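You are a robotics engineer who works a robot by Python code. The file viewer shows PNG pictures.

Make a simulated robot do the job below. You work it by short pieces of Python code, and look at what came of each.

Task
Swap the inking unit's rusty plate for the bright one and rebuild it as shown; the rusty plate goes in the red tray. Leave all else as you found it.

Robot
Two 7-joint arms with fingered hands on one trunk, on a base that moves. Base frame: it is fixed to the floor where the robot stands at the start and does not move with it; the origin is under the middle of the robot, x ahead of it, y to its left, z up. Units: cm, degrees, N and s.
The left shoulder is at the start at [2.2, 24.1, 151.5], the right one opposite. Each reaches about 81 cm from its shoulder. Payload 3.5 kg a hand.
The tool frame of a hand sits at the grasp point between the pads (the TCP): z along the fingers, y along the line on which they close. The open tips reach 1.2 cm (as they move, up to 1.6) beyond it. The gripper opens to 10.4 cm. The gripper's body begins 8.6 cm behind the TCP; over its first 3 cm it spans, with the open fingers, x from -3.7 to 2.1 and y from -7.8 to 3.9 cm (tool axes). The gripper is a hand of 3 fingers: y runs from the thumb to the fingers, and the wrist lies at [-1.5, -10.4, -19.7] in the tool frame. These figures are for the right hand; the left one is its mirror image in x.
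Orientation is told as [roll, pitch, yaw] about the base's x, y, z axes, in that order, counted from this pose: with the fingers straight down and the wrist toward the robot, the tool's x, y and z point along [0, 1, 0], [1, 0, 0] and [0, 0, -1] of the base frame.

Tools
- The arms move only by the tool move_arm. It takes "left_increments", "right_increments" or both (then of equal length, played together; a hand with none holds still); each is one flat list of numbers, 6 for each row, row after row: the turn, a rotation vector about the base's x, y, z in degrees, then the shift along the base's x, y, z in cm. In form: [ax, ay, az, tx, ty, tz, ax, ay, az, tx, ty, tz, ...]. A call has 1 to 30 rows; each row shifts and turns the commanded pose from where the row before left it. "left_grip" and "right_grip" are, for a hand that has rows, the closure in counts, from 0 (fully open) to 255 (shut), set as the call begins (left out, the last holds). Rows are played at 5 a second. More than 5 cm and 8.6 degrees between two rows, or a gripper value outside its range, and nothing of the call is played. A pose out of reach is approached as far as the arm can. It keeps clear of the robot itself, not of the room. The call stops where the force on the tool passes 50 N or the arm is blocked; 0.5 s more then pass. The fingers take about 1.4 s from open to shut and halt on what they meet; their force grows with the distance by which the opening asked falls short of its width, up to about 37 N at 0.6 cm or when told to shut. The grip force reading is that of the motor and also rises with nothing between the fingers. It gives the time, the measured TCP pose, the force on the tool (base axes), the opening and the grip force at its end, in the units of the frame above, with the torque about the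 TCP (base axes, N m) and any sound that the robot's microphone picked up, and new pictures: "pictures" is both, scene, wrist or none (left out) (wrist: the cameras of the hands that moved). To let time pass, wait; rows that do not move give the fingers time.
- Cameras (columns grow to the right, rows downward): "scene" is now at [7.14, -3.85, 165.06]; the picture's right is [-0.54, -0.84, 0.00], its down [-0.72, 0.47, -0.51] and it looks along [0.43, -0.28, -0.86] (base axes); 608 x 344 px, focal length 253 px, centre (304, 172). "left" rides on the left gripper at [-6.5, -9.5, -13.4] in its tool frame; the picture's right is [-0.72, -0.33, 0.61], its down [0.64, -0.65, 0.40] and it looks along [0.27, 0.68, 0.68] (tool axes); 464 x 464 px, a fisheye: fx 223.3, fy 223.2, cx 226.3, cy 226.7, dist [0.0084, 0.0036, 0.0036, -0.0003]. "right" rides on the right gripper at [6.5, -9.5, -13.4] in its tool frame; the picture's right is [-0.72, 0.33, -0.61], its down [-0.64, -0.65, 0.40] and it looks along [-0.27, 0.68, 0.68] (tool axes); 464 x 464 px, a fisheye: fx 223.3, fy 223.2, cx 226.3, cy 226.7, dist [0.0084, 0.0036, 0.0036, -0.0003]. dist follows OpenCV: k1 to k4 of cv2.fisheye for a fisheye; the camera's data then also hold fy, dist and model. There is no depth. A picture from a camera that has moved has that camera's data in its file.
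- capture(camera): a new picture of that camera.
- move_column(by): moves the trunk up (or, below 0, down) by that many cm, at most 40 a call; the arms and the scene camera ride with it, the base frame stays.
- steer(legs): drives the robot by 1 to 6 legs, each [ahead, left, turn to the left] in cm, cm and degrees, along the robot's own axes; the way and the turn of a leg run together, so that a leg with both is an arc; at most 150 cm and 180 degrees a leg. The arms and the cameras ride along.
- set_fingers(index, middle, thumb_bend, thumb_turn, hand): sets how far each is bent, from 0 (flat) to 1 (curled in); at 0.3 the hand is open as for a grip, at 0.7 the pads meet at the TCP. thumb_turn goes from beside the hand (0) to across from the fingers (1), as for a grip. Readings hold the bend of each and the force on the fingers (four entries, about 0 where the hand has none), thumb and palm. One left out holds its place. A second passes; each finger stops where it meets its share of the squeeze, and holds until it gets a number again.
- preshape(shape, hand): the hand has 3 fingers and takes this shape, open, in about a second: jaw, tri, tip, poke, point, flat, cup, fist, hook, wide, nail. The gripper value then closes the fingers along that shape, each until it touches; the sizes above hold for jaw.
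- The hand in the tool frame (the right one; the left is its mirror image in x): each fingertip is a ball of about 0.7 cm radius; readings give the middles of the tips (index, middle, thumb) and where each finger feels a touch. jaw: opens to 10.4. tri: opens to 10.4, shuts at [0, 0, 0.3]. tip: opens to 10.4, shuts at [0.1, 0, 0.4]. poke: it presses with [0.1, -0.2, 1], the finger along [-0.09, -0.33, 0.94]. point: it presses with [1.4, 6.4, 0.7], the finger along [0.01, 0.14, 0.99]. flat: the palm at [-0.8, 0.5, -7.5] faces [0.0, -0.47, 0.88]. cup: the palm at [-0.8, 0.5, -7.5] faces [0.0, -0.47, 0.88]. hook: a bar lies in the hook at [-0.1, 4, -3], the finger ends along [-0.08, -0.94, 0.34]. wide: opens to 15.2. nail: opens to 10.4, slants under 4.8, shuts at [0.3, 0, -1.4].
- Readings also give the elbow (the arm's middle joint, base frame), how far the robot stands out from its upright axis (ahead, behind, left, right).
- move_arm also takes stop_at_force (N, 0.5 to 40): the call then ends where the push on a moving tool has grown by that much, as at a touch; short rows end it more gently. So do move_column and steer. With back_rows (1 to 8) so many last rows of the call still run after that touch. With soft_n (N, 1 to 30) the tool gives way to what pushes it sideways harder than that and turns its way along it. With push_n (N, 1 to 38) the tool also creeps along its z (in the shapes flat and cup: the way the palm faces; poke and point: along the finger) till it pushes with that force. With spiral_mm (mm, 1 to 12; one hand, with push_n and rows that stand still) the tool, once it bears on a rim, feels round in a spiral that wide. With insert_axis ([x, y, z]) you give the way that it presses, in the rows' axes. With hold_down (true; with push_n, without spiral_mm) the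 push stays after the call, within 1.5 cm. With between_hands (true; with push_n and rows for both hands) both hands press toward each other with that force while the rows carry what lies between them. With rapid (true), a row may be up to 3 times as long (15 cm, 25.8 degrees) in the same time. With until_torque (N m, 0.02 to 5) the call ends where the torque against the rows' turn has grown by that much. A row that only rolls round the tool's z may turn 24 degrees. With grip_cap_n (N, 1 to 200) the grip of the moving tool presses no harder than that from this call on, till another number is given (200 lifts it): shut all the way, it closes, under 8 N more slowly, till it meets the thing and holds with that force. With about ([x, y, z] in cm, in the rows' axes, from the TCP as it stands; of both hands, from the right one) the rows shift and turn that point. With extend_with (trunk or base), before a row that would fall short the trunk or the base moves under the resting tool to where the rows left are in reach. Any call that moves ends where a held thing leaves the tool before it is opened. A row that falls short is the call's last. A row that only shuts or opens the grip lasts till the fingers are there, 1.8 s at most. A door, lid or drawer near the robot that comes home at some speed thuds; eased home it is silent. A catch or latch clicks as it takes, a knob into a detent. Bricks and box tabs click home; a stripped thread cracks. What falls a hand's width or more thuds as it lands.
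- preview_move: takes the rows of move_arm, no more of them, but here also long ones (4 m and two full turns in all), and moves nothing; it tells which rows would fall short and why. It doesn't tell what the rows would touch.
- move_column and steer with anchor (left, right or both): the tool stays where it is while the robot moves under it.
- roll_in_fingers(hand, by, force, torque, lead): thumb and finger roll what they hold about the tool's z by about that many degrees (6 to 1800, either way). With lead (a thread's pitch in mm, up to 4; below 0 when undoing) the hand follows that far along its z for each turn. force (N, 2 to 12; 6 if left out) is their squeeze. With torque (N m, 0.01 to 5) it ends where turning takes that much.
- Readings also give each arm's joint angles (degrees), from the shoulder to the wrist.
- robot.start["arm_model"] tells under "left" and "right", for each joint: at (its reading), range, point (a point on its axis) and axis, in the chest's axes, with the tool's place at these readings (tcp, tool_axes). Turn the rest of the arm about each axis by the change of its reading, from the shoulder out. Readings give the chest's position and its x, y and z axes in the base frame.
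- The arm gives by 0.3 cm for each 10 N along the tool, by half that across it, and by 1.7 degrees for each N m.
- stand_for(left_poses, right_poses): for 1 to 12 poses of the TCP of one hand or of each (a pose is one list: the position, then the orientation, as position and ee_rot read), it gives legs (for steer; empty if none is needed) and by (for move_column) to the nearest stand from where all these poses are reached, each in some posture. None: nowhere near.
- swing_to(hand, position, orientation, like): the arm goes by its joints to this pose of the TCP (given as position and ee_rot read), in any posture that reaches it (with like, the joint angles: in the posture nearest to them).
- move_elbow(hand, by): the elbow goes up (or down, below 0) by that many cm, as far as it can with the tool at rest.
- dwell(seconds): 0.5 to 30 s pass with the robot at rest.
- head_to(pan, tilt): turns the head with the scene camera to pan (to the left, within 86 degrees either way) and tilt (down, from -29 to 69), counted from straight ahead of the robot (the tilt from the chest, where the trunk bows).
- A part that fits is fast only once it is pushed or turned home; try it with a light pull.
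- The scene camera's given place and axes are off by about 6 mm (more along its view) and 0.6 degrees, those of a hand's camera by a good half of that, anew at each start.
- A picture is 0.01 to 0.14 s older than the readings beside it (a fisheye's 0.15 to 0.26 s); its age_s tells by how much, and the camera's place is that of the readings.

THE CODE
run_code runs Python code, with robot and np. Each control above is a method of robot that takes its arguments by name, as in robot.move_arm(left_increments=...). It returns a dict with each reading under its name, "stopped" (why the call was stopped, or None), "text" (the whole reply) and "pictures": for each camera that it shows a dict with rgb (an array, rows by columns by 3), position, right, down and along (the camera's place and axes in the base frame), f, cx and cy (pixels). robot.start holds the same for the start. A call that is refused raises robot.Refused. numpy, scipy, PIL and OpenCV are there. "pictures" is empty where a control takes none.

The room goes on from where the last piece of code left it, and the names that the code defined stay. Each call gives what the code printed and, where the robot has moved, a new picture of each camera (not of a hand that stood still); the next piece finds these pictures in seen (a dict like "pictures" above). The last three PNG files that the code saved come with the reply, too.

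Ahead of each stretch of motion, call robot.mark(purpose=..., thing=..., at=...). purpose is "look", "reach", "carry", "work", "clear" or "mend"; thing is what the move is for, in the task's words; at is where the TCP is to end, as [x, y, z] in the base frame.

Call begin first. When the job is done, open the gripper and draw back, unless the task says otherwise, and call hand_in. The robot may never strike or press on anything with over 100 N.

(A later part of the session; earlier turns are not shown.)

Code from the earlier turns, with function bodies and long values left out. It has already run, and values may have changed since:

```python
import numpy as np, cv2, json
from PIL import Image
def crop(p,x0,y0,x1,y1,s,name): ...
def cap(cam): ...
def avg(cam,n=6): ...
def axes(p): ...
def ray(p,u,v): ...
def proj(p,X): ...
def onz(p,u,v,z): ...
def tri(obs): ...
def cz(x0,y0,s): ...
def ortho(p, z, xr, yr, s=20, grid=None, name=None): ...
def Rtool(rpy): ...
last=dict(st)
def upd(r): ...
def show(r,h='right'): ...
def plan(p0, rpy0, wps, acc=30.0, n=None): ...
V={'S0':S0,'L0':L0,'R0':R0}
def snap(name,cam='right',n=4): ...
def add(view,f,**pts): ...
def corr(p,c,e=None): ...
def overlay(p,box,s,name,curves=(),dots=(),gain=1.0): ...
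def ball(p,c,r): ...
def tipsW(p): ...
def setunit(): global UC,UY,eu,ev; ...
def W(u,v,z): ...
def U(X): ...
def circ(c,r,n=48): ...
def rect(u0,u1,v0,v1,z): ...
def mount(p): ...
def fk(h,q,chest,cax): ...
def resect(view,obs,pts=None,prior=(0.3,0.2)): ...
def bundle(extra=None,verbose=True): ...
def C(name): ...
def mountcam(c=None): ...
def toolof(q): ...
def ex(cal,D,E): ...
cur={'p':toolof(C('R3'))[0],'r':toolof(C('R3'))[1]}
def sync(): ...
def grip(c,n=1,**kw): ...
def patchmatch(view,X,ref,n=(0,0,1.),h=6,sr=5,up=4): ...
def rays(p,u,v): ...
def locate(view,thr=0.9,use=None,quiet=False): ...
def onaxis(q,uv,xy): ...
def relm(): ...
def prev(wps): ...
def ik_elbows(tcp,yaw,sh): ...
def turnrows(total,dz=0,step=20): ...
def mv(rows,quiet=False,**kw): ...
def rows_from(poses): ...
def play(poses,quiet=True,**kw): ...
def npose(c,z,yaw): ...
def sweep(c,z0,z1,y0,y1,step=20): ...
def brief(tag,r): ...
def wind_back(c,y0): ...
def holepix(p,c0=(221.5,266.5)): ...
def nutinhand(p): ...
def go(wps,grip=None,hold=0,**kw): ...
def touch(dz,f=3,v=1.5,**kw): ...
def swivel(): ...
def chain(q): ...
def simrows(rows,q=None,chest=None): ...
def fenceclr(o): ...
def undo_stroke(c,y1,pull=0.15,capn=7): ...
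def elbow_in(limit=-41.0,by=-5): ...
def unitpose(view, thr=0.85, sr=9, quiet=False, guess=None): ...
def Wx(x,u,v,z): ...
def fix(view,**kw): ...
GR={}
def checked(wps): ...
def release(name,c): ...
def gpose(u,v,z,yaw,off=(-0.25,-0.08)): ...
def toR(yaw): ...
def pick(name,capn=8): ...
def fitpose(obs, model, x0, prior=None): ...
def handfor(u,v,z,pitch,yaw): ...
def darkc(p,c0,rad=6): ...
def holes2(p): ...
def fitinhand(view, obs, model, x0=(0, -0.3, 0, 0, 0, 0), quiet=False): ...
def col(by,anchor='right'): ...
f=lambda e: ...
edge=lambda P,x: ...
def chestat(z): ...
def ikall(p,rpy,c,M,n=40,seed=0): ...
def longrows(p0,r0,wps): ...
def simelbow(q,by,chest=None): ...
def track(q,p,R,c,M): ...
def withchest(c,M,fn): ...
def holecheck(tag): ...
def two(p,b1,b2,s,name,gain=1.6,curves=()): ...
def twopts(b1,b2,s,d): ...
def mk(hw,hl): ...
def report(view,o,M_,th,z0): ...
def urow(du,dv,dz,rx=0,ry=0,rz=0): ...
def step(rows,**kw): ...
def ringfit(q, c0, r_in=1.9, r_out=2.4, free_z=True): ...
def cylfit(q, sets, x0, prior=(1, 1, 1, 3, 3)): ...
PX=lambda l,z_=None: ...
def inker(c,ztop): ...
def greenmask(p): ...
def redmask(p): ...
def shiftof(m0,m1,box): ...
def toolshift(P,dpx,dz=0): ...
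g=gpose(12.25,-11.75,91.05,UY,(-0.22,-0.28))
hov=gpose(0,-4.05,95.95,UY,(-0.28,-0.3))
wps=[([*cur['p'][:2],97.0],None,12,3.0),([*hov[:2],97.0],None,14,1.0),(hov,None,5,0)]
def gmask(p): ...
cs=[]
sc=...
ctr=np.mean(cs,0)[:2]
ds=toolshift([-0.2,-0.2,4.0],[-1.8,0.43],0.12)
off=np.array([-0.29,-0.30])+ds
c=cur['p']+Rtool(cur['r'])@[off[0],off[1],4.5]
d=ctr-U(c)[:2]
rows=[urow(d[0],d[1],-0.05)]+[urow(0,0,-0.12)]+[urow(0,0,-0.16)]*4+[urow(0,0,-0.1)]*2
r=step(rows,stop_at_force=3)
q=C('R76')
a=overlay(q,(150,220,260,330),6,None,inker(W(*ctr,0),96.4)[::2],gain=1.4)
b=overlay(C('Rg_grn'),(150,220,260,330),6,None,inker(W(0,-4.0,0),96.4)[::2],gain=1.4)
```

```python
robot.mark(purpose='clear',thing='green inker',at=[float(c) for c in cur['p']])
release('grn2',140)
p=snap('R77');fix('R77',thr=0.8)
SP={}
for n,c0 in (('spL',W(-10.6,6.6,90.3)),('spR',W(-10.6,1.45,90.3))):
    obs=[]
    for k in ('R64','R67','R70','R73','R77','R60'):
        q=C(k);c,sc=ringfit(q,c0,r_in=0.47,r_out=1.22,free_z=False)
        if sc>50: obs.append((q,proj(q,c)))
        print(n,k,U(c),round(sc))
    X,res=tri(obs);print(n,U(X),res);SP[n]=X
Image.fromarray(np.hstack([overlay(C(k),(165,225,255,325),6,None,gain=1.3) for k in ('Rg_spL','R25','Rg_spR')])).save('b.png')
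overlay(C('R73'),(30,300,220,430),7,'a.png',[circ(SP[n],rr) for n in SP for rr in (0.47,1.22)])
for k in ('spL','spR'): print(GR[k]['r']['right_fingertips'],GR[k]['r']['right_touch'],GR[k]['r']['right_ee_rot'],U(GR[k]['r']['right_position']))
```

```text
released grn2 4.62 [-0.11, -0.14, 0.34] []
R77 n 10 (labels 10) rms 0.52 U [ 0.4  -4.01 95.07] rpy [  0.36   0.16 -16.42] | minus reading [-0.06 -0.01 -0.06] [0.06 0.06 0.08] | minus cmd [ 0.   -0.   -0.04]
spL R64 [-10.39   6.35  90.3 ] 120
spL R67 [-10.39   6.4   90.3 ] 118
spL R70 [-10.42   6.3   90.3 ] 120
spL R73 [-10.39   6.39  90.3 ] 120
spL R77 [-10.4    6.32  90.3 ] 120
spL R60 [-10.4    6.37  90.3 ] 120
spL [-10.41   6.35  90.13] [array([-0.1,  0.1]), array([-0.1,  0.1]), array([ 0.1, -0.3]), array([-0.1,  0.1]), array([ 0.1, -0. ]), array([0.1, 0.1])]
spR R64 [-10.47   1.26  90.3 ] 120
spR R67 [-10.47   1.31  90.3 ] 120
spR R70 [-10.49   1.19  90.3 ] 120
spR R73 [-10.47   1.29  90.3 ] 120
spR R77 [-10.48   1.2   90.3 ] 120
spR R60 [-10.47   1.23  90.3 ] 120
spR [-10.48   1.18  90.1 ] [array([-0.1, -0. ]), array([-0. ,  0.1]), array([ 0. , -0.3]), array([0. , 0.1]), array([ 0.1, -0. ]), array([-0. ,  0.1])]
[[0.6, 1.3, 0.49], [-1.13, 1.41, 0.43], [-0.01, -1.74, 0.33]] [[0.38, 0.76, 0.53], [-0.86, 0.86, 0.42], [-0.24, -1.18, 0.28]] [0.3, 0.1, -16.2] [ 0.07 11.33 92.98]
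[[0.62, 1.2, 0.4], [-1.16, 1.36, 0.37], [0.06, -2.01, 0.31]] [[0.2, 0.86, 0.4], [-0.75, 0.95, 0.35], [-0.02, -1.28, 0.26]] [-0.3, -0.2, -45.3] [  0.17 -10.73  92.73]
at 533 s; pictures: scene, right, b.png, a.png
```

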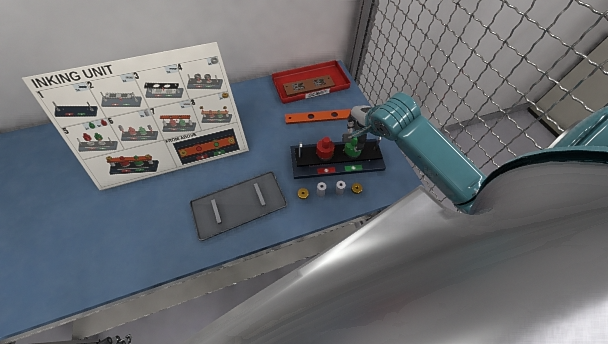

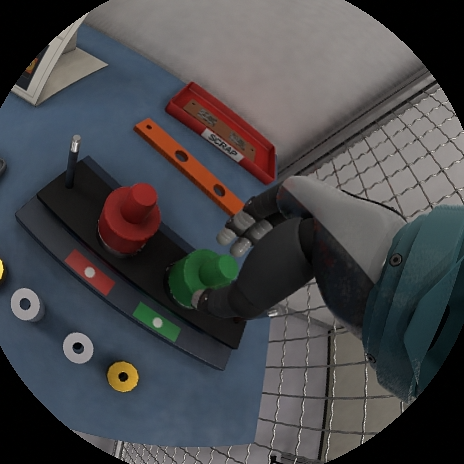

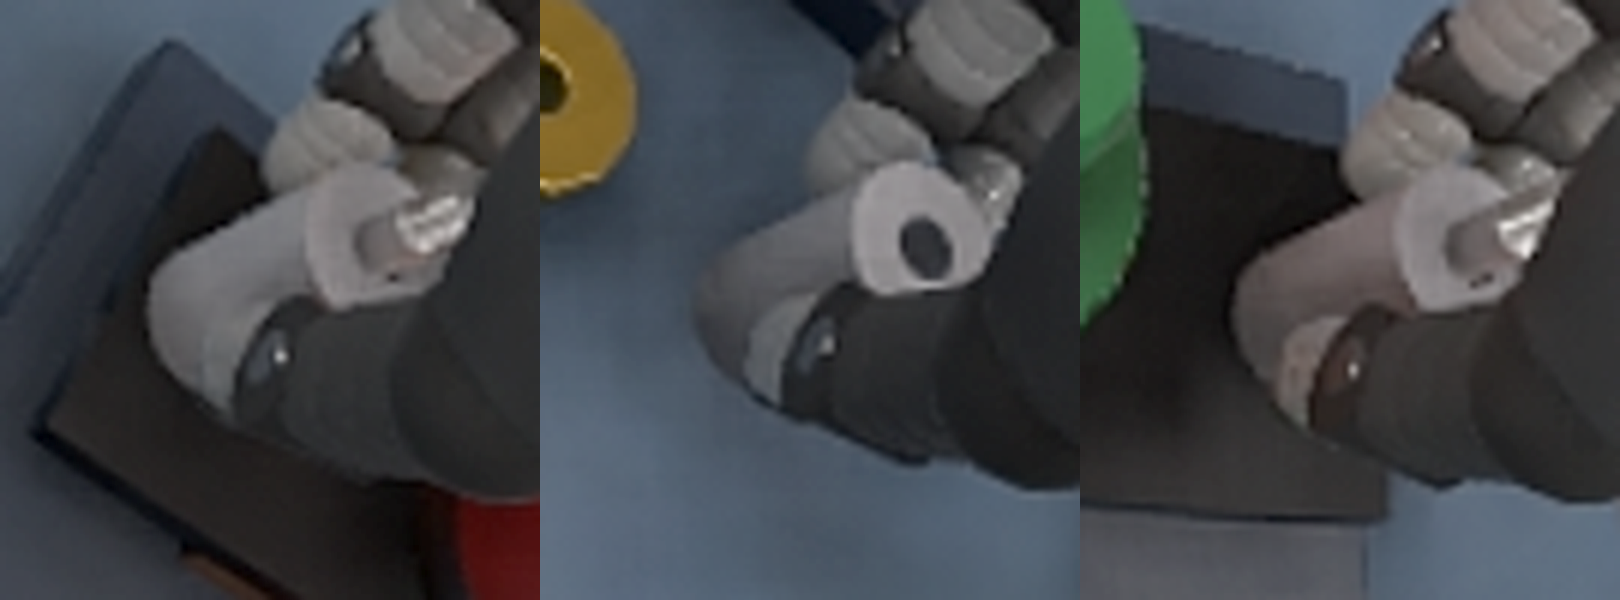

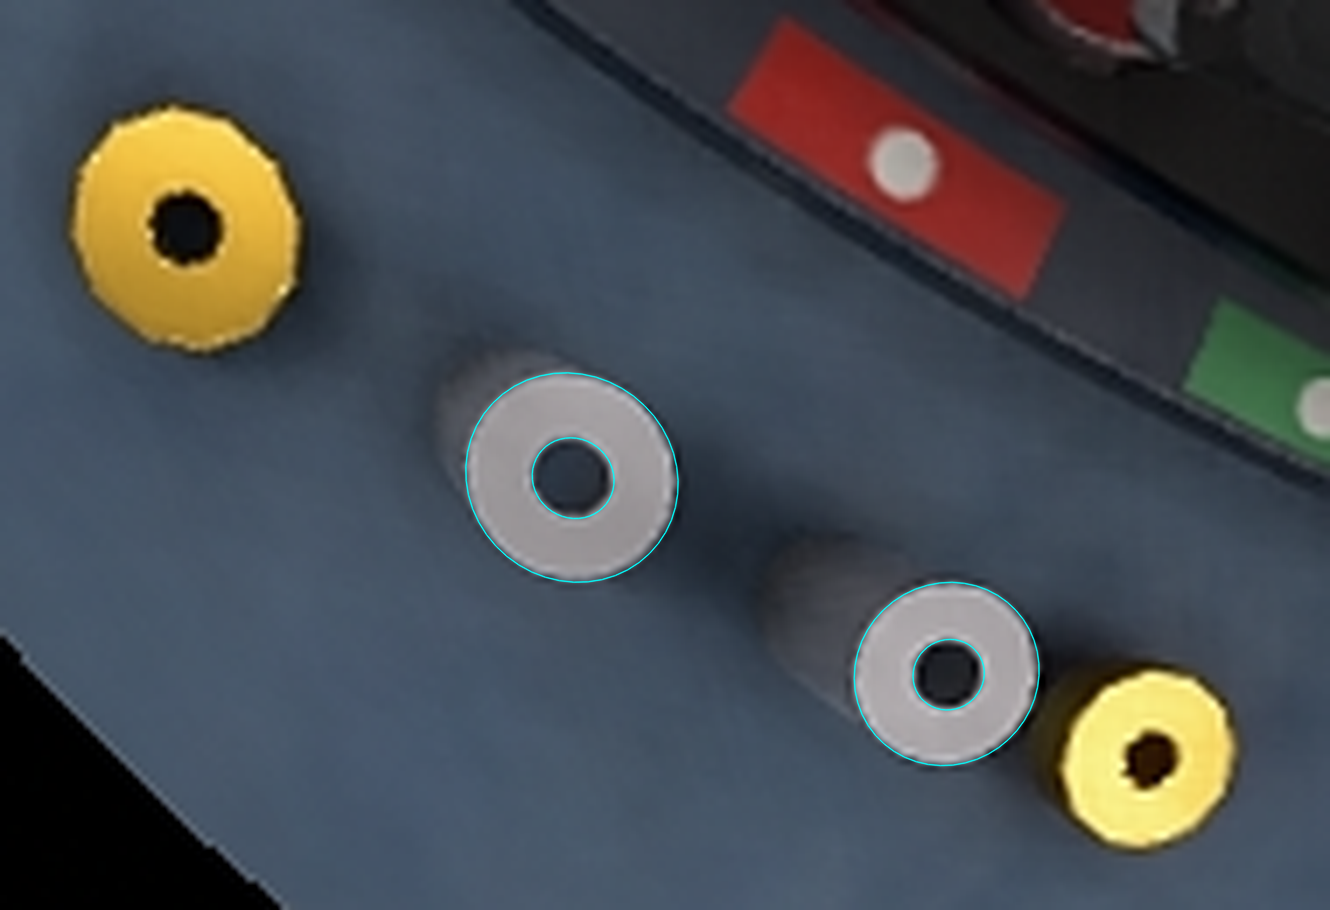

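```python
us=U(SP['spL']);g=gpose(us[0],us[1],89.1,UY,(-0.25,-0.2))
robot.mark(purpose='reach',thing='left spacer',at=[float(c) for c in g])
wps=[([*cur['p'][:2],98.7],None,10,1.3),(gpose(-7,3.2,96,UY),[0,0,UY],18,3),([*g[:2],92.6],None,12,1.0),([*g[:2],90.4],None,8,0),(g,None,4,0)]
r=go(checked(wps),hold=2)
p=snap('R78');fix('R78',thr=0.8);q=C('R78')
c,sc=ringfit(q,SP['spL'],r_in=0.47,r_out=1.22,free_z=False);print(U(c),sc,Rtool(cur['r']).T@(c-cur['p']))
a=overlay(q,(165,225,255,325),8,'a.png',[circ(SP['spL'],rr) for rr in (0.47,1.22)]+[circ(SP['spL']-[0,0,3.95],1.22)],gain=1.3)
```

```text
fence clearance 8.9 every row is in reach
go(15 rows) t 536.2 pos [46.45, -17.76, 89.04] rot [-0.2, 0.0, -16.6] F [0.07, 0.36, -0.44] M [-0.01, -0.03, -0.04] open 4.62 ff [0.1, 0.0, 0.0, 0.0, 0.0, 0.1] touch None elbow [11.92, -30.43, 108.44] j6 -72.3 out 37.7 []
   reading-cmd [ 0.06  0.02 -0.06] [-0.2   0.   -0.29] U(reading) [-10.16   6.64  89.04] stopped None []
R78 n 3 (labels 0) rms 0.09 U [-10.26   6.59  89.03] rpy [ -0.15   0.12 -16.44] | minus reading [-0.11 -0.02 -0.01] [0.05 0.12 0.16] | minus cmd [-0.05  0.   -0.07]
[-10.49   6.46  90.13] 116.63342026834349 [-0.13 -0.23 -1.1 ]
at 536 s; pictures: scene, right, a.png
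```

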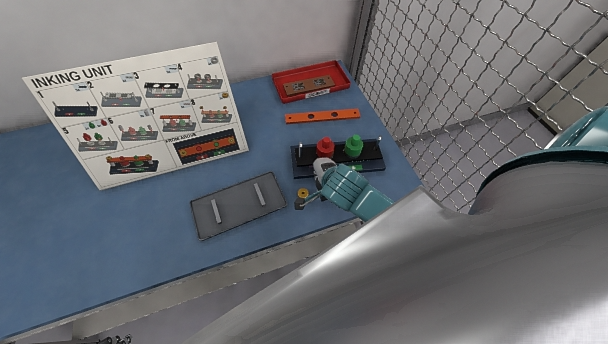

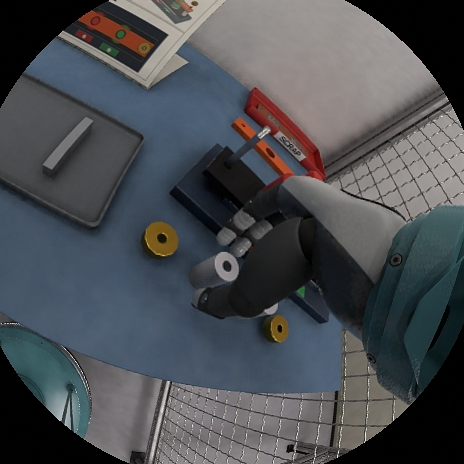

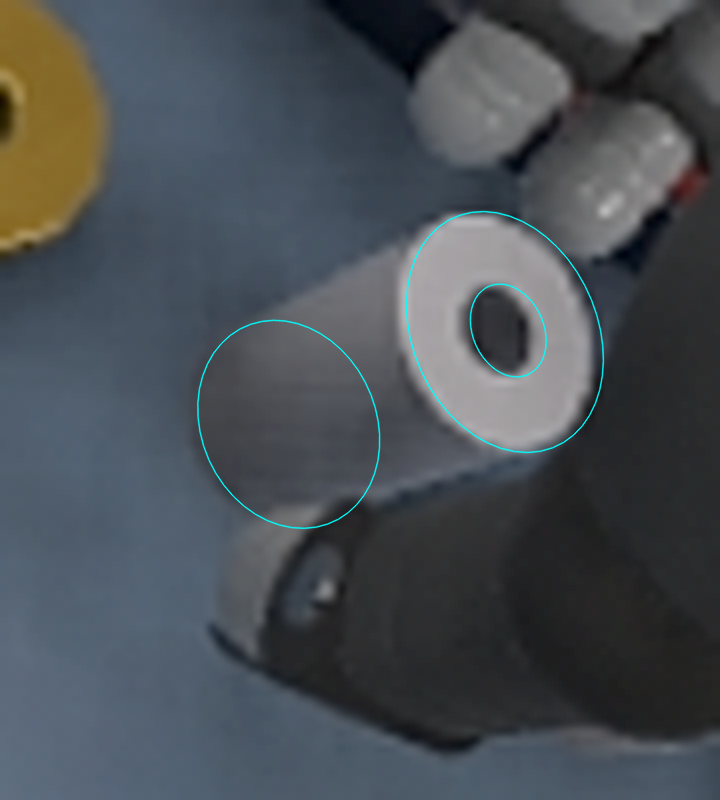

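```python
r=pick('spL2',8)
assert 1.0<r['right_opening']<2.3
hov=gpose(0,10.95,99.45,UY,(-0.25,-0.2))
robot.mark(purpose='carry',thing='left spacer',at=[float(hov[0]),float(hov[1]),92.8])
wps=[([*cur['p'][:2],96],None,14,3.0),(gpose(-4.5,9,100.2,UY),[0,0,UY],16,2),([*hov[:2],100.2],None,10,0.7),(hov,None,5,0)]
r=go(checked(wps),hold=2)
p=snap('R79');fix('R79',thr=0.8);q=C('R79')
c0=cur['p']+Rtool(cur['r'])@[-0.2,-0.2,-1.08]
c,sc=ringfit(q,c0,r_in=0.45,r_out=1.22,free_z=False);print(U(c),sc,Rtool(cur['r']).T@(c-cur['p']))
a=overlay(q,(165,235,255,315),8,None,[circ(c,rr) for rr in (0.45,1.22)]+[circ(c-[0,0,3.95],1.22),circ(W(0,10.97,96.15),0.3),circ(W(0,10.97,95),0.36)],gain=1.3)
b=overlay(q,(165,235,255,315),8,None,gain=1.3);Image.fromarray(np.hstack([a,b])).save('a.png')
```

```text
grip spL2 t 538.2 pos [46.46, -17.76, 89.04] rot [-0.2, 0.0, -16.6] F [0.14, -0.15, 0.31] M [0.03, 0.0, 0.0] open 1.31 ff [4.9, 2.0, 0.0, 0.0, 6.7, 0.0] touch [[0.42, 0.59, 0.49], [-0.9, 0.68, 0.4], [-0.32, -1.39, 0.29]] elbow [11.92, -30.43, 108.44] j6 -72.3 out 37.7 []
   tips [[0.72, 0.95, 0.49], [-1.09, 1.28, 0.33], [-0.16, -1.95, 0.37]]
fence clearance 16.2 every row is in reach
go(13 rows) t 541.1 pos [57.9, -16.27, 99.51] rot [-0.1, -0.2, -16.0] F [0.42, -0.04, -0.24] M [-0.02, 0.03, 0.06] open 1.38 ff [5.2, 2.8, 0.1, 0.0, 7.7, 0.0] touch [[0.45, 0.52, 0.39], [-0.88, 0.69, 0.36], [-0.23, -1.4, 0.26]] elbow [24.51, -26.36, 107.71] j6 -91.9 out 36.2 []
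   reading-cmd [0.23 0.02 0.06] [-0.1  -0.2   0.31] U(reading) [ 0.41 11.28 99.51] stopped None []
R79 n 20 (labels 10) rms 0.29 U [ 0.27 11.21 99.44] rpy [ -0.1   -0.03 -15.92] | minus reading [-0.15 -0.03 -0.07] [0.   0.17 0.08] | minus cmd [ 0.07 -0.01 -0.01]
[ -0.02  10.95 100.52] 86.39192528066424 [-0.26 -0.3  -1.08]
at 541 s; pictures: scene, right, a.png
```

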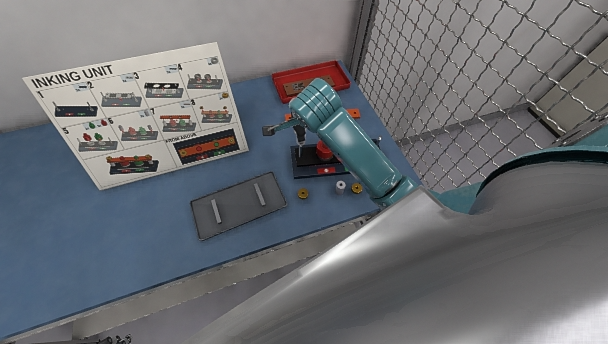

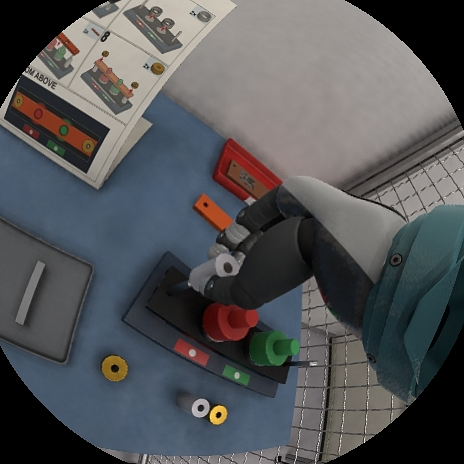

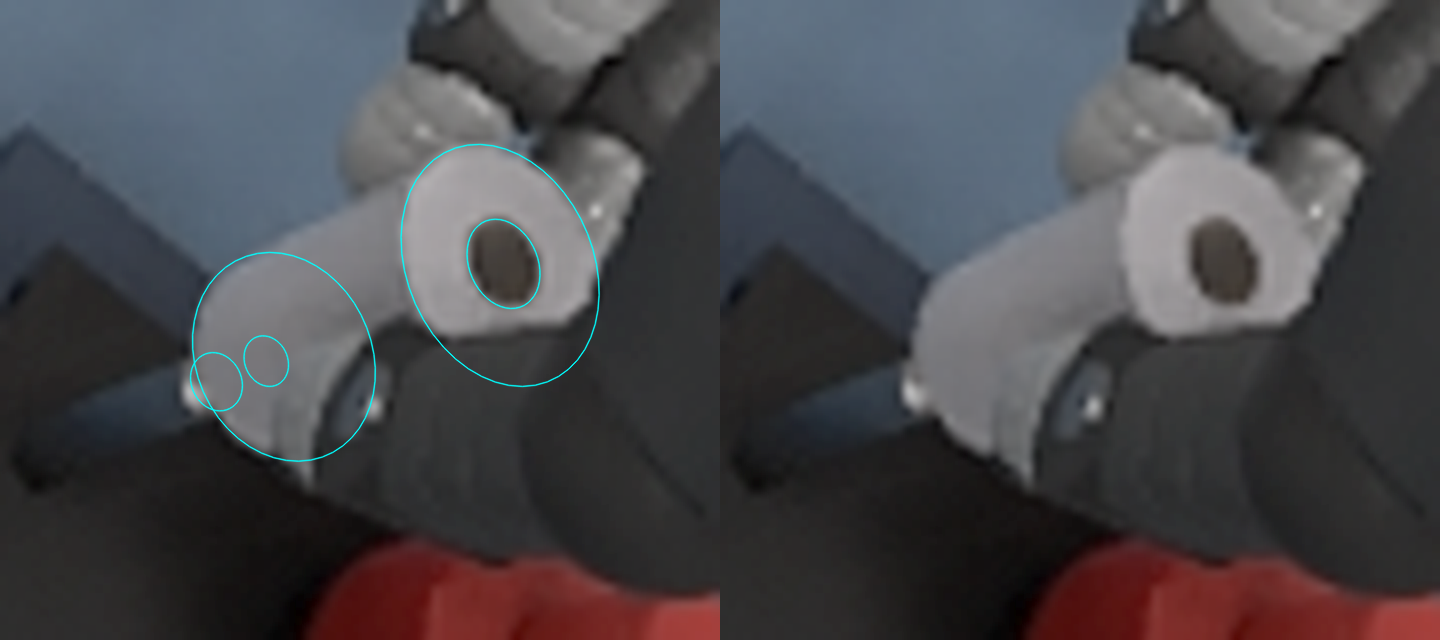

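```python
rows=[urow(0,0,-0.2)]*4+[urow(0,0,-0.3)]*2+[urow(0,0,-0.45)]*10+[urow(0,0,-0.25)]*2+[urow(0,0,-0.12)]*3
r=step(rows,stop_at_force=3)
p=snap('R80');fix('R80',thr=0.8);q=C('R80')
a=overlay(q,(165,235,255,315),8,None,gain=1.3);b=overlay(C('Rg_spL'),(165,235,255,315),8,None,gain=1.3);Image.fromarray(np.hstack([b,a])).save('a.png')
```

```text
step t 545.7 pos [57.73, -16.31, 92.95] rot [-0.1, -0.1, -16.0] F [1.0, 1.3, -0.9] M [0.04, -0.02, -0.01] open 1.39 ff [6.1, 2.8, 0.0, 0.0, 7.6, 0.0] touch [[0.36, 0.54, 0.41], [-0.86, 0.75, 0.31], [-0.13, -1.35, 0.31]] elbow [22.7, -26.82, 107.33] j6 -79.5 out 36.3 []
   stopped stopped in row 20 (right hand): the force on the tool changed by as much as was asked; the commanded pose now lies on the row's line, as far along as the tool got [('stopped in row 20 (right hand)', "the force on the tool changed by as much as was asked; the commanded pose now lies on the row's line, as far along as the tool got")]
R80 n 18 (labels 10) rms 0.4 U [ 0.25 11.17 92.97] rpy [ -0.18  -0.08 -15.95] | minus reading [-0.02 -0.02  0.02] [-0.08  0.02  0.05] | minus cmd [-0.02 -0.02  0.02]
at 546 s; pictures: scene, right, a.png
```

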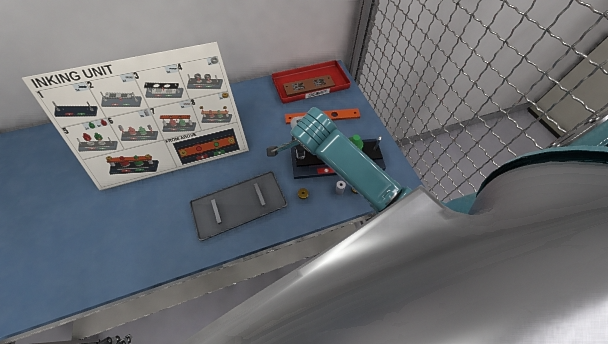

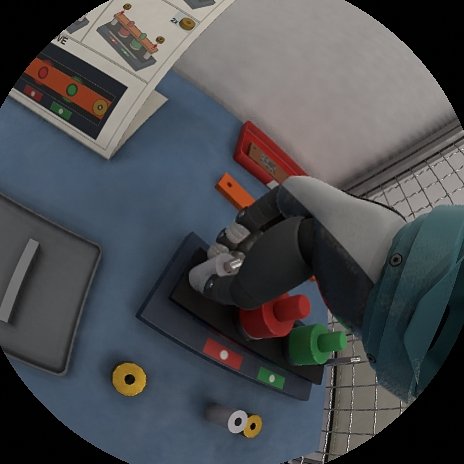

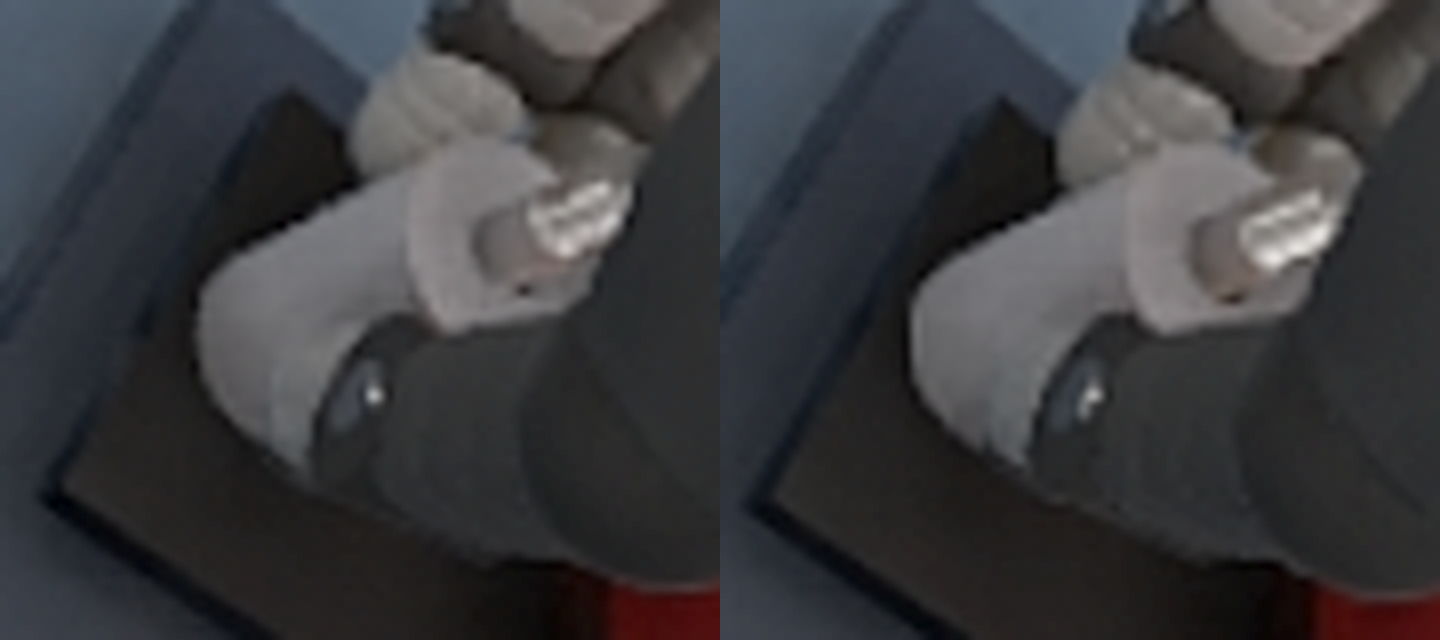

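```python
robot.mark(purpose='clear',thing='left spacer',at=[float(c) for c in cur['p']])
release('spL2',140)
us=U(SP['spR']);g=gpose(us[0]-0.04,us[1]+0.06,89.1,UY,(-0.25,-0.25))
robot.mark(purpose='reach',thing='right spacer',at=[float(c) for c in g])
wps=[([*cur['p'][:2],98.6],None,12,1.2),(gpose(-7,4.6,96.5,UY),[0,0,UY],18,3),([*g[:2],92.6],None,12,1.0),([*g[:2],90.4],None,8,0),(g,None,4,0)]
r=go(checked(wps),hold=2)
p=snap('R81');q=C('R81');m=dict(mountcam(),rgb=p['rgb'])
c,sc=ringfit(m,np.array([-0.2,-0.25,-1.05]),r_in=0.45,r_out=1.22,free_z=False);print('in tool',c,sc)
assert sc>80 and abs(c[0]+0.25)<0.25 and abs(c[1]+0.25)<0.4
r=pick('spR2',8)
assert 1.0<r['right_opening']<2.3
for yw in (UY,-30,-45):
    hov=gpose(0,-10.99,99.45,yw,(-0.26,-0.3))
    wps=[([*cur['p'][:2],96],None,14,3.0),(gpose(-4.5,-7,100.2,yw),[0,0,(yw*0.8+UY*0.2)],16,2),([*hov[:2],100.2],[0,0,yw],10,0.7),(hov,None,5,0)]
    o=simrows(plan(cur['p'],cur['r'],wps+[([*hov[:2],92.8],None,5,0)]));print(yw,fenceclr(o),o[-1].round(0))
```

```text
released spL2 4.64 [0.17, 0.76, -0.18] []
fence clearance 13.1 every row is in reach
go(16 rows) t 550.5 pos [44.9, -22.81, 89.29] rot [-0.1, -0.3, -16.5] F [-0.17, 0.02, -0.11] M [0.03, 0.02, -0.02] open 4.64 ff [0.1, 0.0, 0.1, 0.0, 0.1, 0.0] touch None elbow [8.84, -32.61, 110.07] j6 -67.1 out 39.5 []
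   reading-cmd [ 0.   -0.14  0.19] [-0.1  -0.3  -0.19] U(reading) [-10.23   1.35  89.29] stopped None []
in tool [-0.13 -0.52 -1.05] 114.65381532751084
grip spR2 t 552.3 pos [44.89, -22.8, 89.32] rot [-0.1, -0.3, -16.5] F [0.16, 0.06, -0.01] M [-0.02, 0.01, -0.02] open 1.28 ff [4.2, 1.2, 0.1, 0.1, 6.2, 0.0] touch [[0.28, 0.58, 0.49], [-0.98, 0.97, 0.33], [-0.11, -1.25, 0.3]] elbow [8.84, -32.61, 110.07] j6 -67.1 out 39.5 []
   tips [[0.61, 0.96, 0.49], [-1.13, 1.4, 0.44], [-0.04, -1.87, 0.28]]
-16.312020696656248 5.308000895884938 [ 13. -39. 112.  41. -36. 113. -20.  32.  16. 114.  17. -63.  30.]
-30 8.619007573538745 [ 14. -36. 110.  42. -33. 113. -16.  26.  15. 115.   6. -71.  41.]
-45 12.250221743639798 [ 16. -33. 109.  43. -31. 113. -11.  20.  14. 114.  -6. -80.  51.]
at 552 s; pictures: scene, right
```

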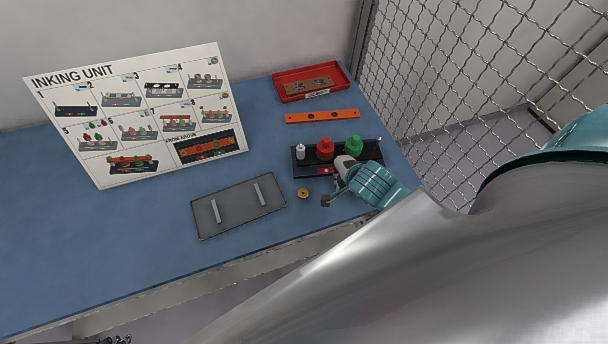

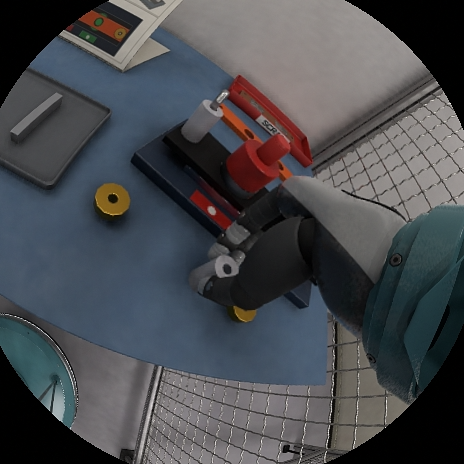

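```python
yw=-30;hov=gpose(0,-10.99,99.55,yw,(-0.26,-0.3))
robot.mark(purpose='carry',thing='right spacer',at=[float(hov[0]),float(hov[1]),92.9])
wps=[([*cur['p'][:2],96],None,14,3.0),(gpose(-4.5,-7,100.3,yw),[0,0,-27],16,2),([*hov[:2],100.3],[0,0,yw],10,0.7),(hov,None,5,0)]
r=go(checked(wps),hold=2)
p=snap('R82');fix('R82',thr=0.8);q=C('R82')
c0=cur['p']+Rtool(cur['r'])@[-0.25,-0.3,-0.95]
c,sc=ringfit(q,c0,r_in=0.45,r_out=1.22,free_z=False);print(U(c),sc,Rtool(cur['r']).T@(c-cur['p']))
a=overlay(q,(165,235,255,315),8,None,[circ(c,rr) for rr in (0.45,1.22)]+[circ(c-[0,0,3.95],1.22),circ(W(0,-10.97,96.15),0.3),circ(W(0,-10.97,95),0.36),circ(W(0,-10.97,89.8),0.36)],gain=1.3)
b=overlay(q,(165,235,255,315),8,None,gain=1.3);Image.fromarray(np.hstack([a,b])).save('a.png')
```

```text
fence clearance 8.6 every row is in reach
go(15 rows) t 555.4 pos [51.67, -37.62, 99.76] rot [0.1, 0.0, -30.0] F [0.07, 0.46, -0.54] M [0.01, 0.0, 0.02] open 1.24 ff [5.4, 1.4, 0.0, 0.0, 6.7, 0.1] touch [[0.28, 0.54, 0.48], [-1.06, 0.83, 0.39], [-0.01, -1.36, 0.37]] elbow [15.51, -38.22, 111.51] j6 -83.1 out 50.7 []
   reading-cmd [ 0.03 -0.17  0.21] [0.1 0.  0. ] U(reading) [  0.43 -10.96  99.76] stopped None []
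R82 n 9 (labels 9) rms 0.92 U [  0.4  -10.94  99.74] rpy [  0.24   0.01 -30.09] | minus reading [-0.02  0.03 -0.02] [ 0.14  0.01 -0.09] | minus cmd [ 0.01 -0.14  0.19]
[  0.   -11.21 100.69] 64.59775222913476 [-0.35 -0.33 -0.95]
at 555 s; pictures: scene, right, a.png
```

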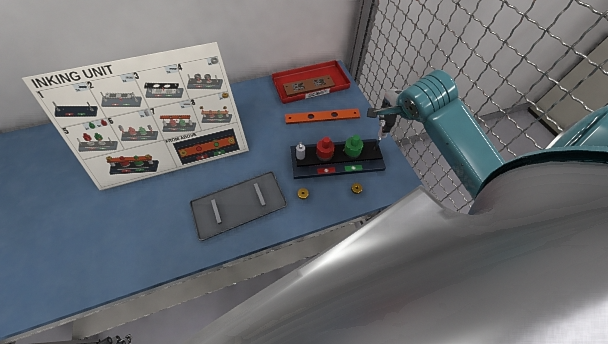

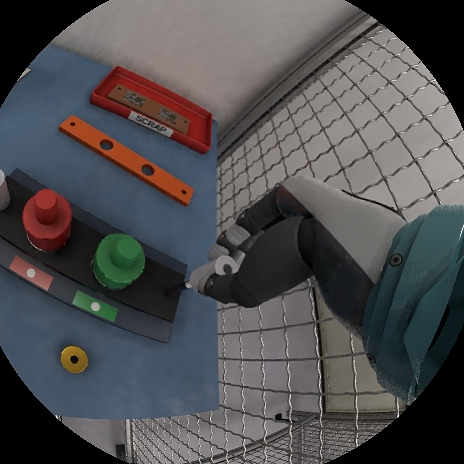

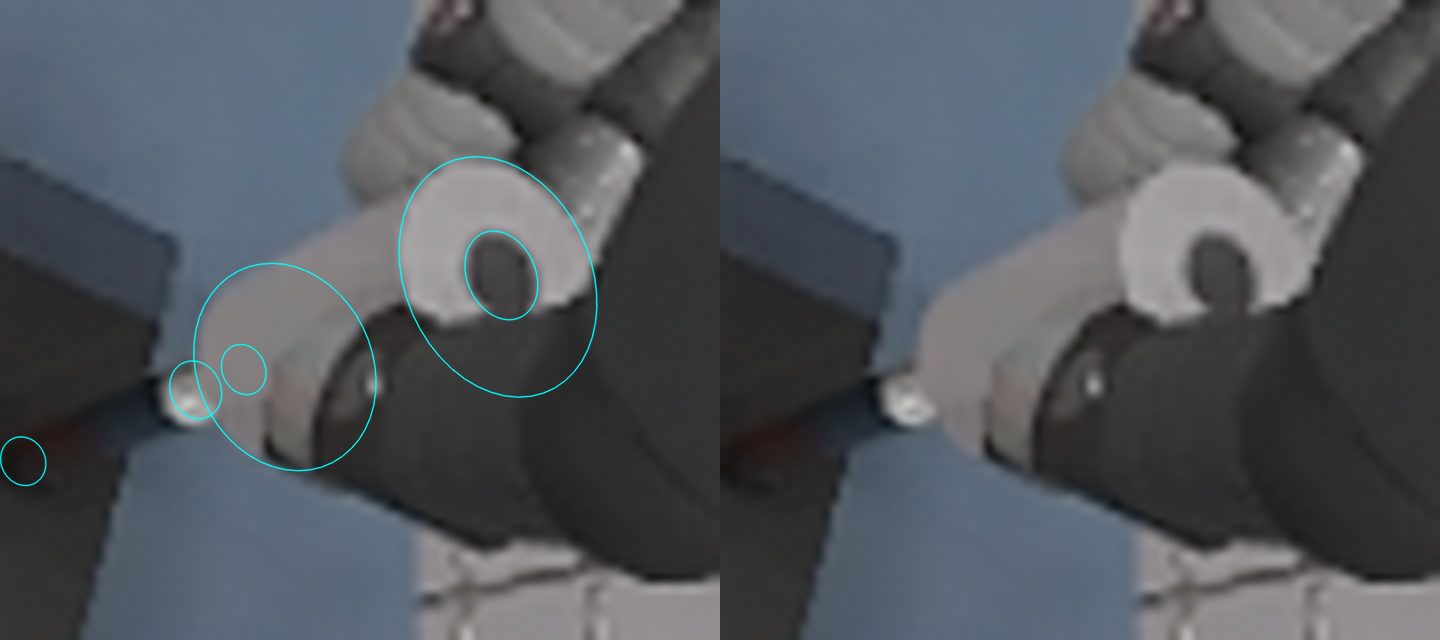

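```python
rows=[urow(-0.07,0.19,-0.2)]+[urow(0,0,-0.2)]*4+[urow(0,0,-0.3)]*2+[urow(0,0,-0.45)]*10+[urow(0,0,-0.25)]*2+[urow(0,0,-0.12)]*3
r=step(rows,stop_at_force=3)
p=snap('R83');fix('R83',thr=0.8);q=C('R83')
a=overlay(q,(165,235,255,315),8,None,gain=1.3);b=overlay(C('Rg_spR'),(165,235,255,315),8,None,gain=1.3);Image.fromarray(np.hstack([b,a])).save('a.png')
```

```text
step t 556.8 pos [51.69, -37.49, 99.31] rot [0.2, -0.1, -30.0] F [0.1, 0.2, 1.2] M [0.0, -0.01, 0.01] open 1.19 ff [5.1, 1.9, 0.0, 0.0, 7.7, 0.0] touch [[0.48, 0.58, 0.4], [-1.06, 0.86, 0.38], [0.01, -1.26, 0.29]] elbow [15.17, -38.19, 111.14] j6 -82.5 out 50.5 []
   stopped stopped in row 4 (right hand): the force on the tool changed by as much as was asked; the commanded pose now lies on the row's line, as far along as the tool got [('stopped in row 4 (right hand)', "the force on the tool changed by as much as was asked; the commanded pose now lies on the row's line, as far along as the tool got")]
R83 n 9 (labels 9) rms 0.85 U [  0.36 -10.73  99.32] rpy [  0.22  -0.02 -30.05] | minus reading [-0.03  0.11  0.01] [ 0.02  0.08 -0.05] | minus cmd [-0.03  0.11  0.01]
at 557 s; pictures: scene, right, a.png
```

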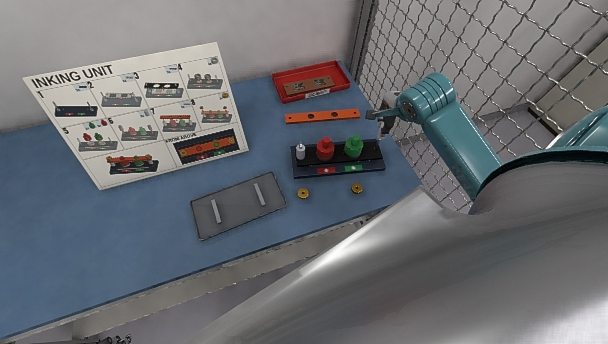

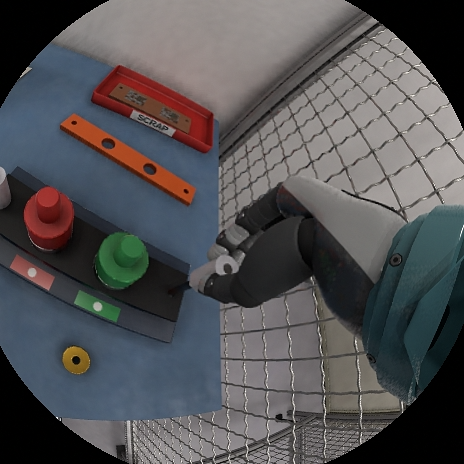

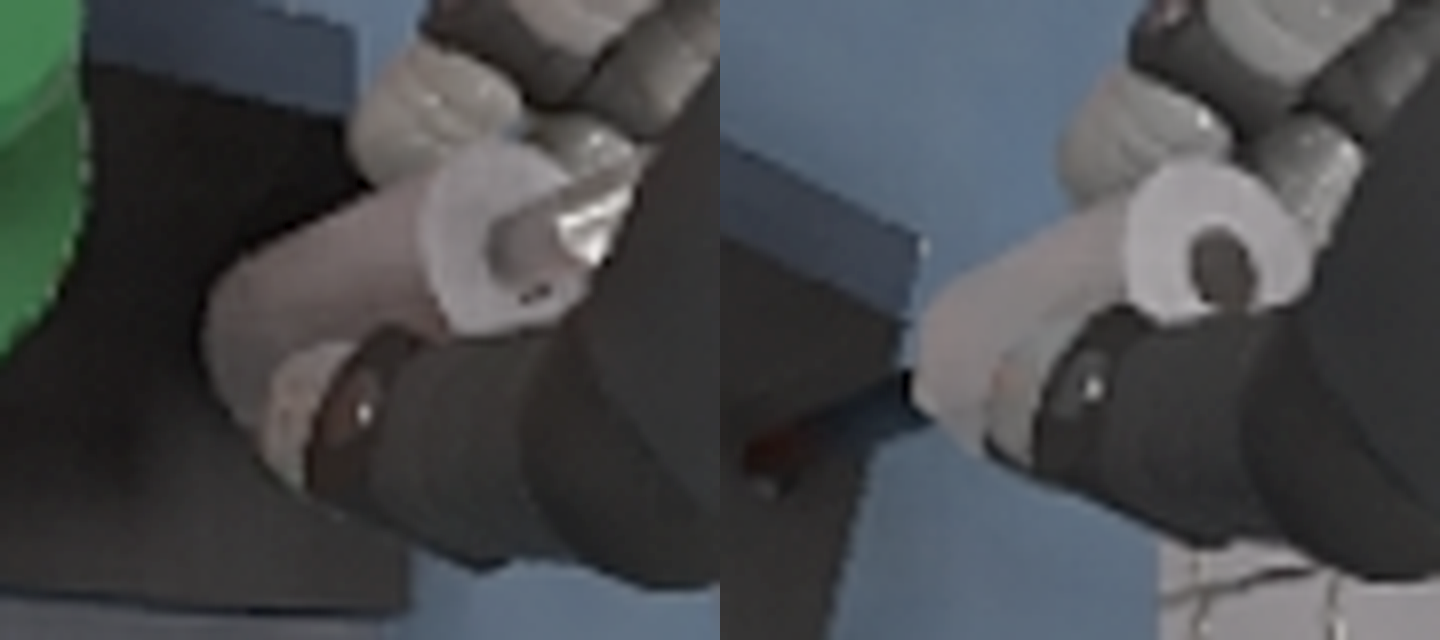

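```python
z8=cz(165,235,8)
to=PX([(405,250),(420,195),(470,160),(530,175),(570,215),(590,255),(412,290)],z8);ti=PX([(470,265),(498,225),(532,255),(537,290)],z8)
bo=PX([(225,295),(200,335),(193,370),(203,405),(228,432),(255,453)],z8)
for zt in (100.1,100.2):
    x,n=cylfit(q,[(to,1.22,0),(ti,0.45,0),(bo,1.22,zt-96.15)],np.r_[W(0,-11,zt),0,0],prior=(1,1,0.005,5,5));print('  bottom',U(x[:3]-n*(zt-96.15)))
# same fit for the left spacer's successful hover
q79=C('R79')
x,n=cylfit(q79,[(PX([(402,240),(425,172),(470,146),(540,170),(585,230),(415,300)],z8),1.22,0),(PX([(468,255),(498,218),(535,255),(515,303)],z8),0.45,0),(PX([(225,272),(197,315),(192,355),(212,415),(245,445)],z8),1.22,3.98)],np.r_[W(0,11,100.5),0,0],prior=(1,1,0.005,5,5));print('  left bottom',U(x[:3]-n*3.98))
post=lambda u,v:[circ(W(u,v,z_),0.36) for z_ in (89.76,95.0,95.9)]
a=overlay(C('R82'),(155,265,205,305),14,None,post(0,-10.97),gain=2.2);b=overlay(C('R83'),(155,265,205,305),14,None,post(0,-10.97),gain=2.2)
c_=overlay(C('R74'),(120,395,195,460),9.334,None,post(0,-10.97),gain=1.5)[:560,:700];d_=overlay(C('R73'),(275,325,325,365),14,None,post(0,-10.97),gain=1.5)
Image.fromarray(np.vstack([np.hstack([a,b]),np.hstack([c_,d_])])).save('a.png')
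```

```text
top U [  0.1  -11.17 100.1 ] tilt [0.76 1.53] rms px 0.4 sd [0.02 0.01 0.   0.3  0.47]
  bottom [ -0.02 -11.14  96.15]
top U [  0.03 -11.11 100.2 ] tilt [-0.4  0.6] rms px 0.45 sd [0.02 0.01 0.   0.3  0.44]
  bottom [ -0.01 -11.15  96.15]
top U [  0.01  10.93 100.5 ] tilt [-0.15  0.82] rms px 0.21 sd [0.01 0.01 0.   0.31 0.41]
  left bottom [-0.04 10.9  96.52]
at 557 s; pictures: a.png
```

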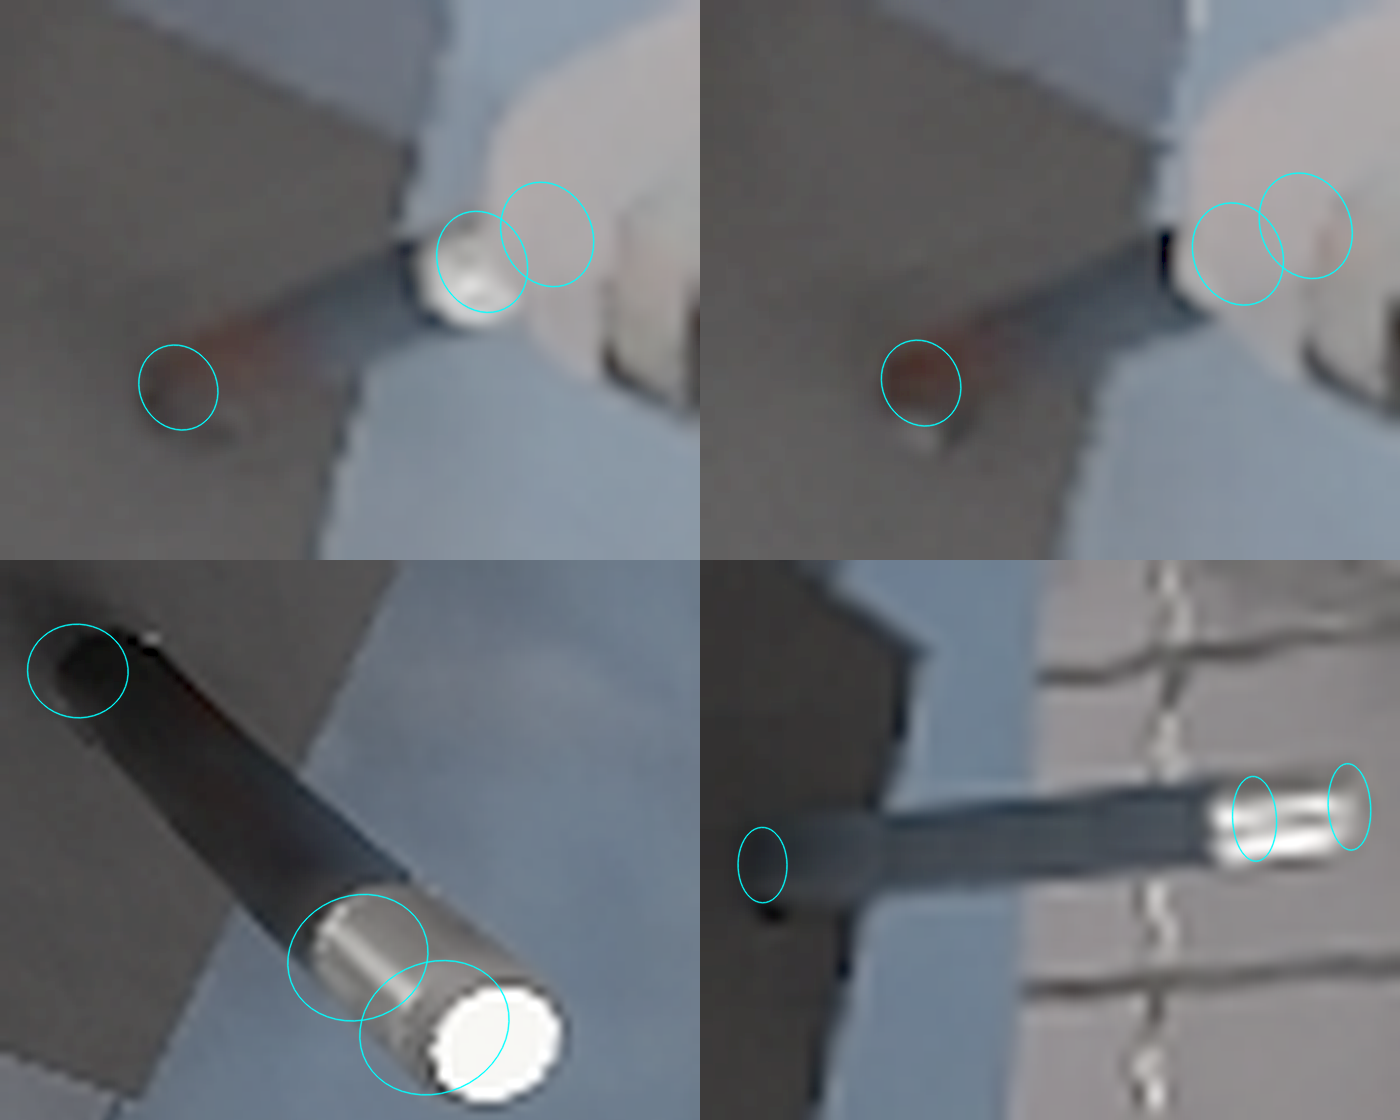

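```python
rows=[urow(-0.04,0.13,0.1),urow(-0.01,0.02,-0.05)]+[urow(0,0,-0.15)]*2+[urow(0,0,-0.3)]*2+[urow(0,0,-0.45)]*10+[urow(0,0,-0.25)]*2+[urow(0,0,-0.12)]*4
r=step(rows,stop_at_force=3)
p=snap('R84');fix('R84',thr=0.8);q=C('R84')
a=overlay(q,(165,235,255,315),8,None,gain=1.3);b=overlay(C('Rg_spR'),(165,235,255,315),8,None,gain=1.3);Image.fromarray(np.hstack([b,a])).save('a.png')
```

```text
step t 561.5 pos [51.68, -37.2, 93.07] rot [0.2, -0.1, -30.0] F [0.1, -0.8, 2.2] M [-0.05, -0.01, 0.04] open 1.22 ff [6.5, 1.6, 0.1, 0.0, 8.1, 0.0] touch [[0.38, 0.49, 0.38], [-1.02, 0.79, 0.4], [-0.1, -1.23, 0.26]] elbow [14.07, -36.49, 110.21] j6 -71.0 out 50.3 []
   stopped None []
R84 n 8 (labels 8) rms 0.52 U [  0.25 -10.5   93.16] rpy [  0.17  -0.15 -29.94] | minus reading [-0.05  0.07  0.09] [-0.03 -0.05  0.06] | minus cmd [-0.03  0.1   0.17]
at 561 s; pictures: scene, right, a.png
```

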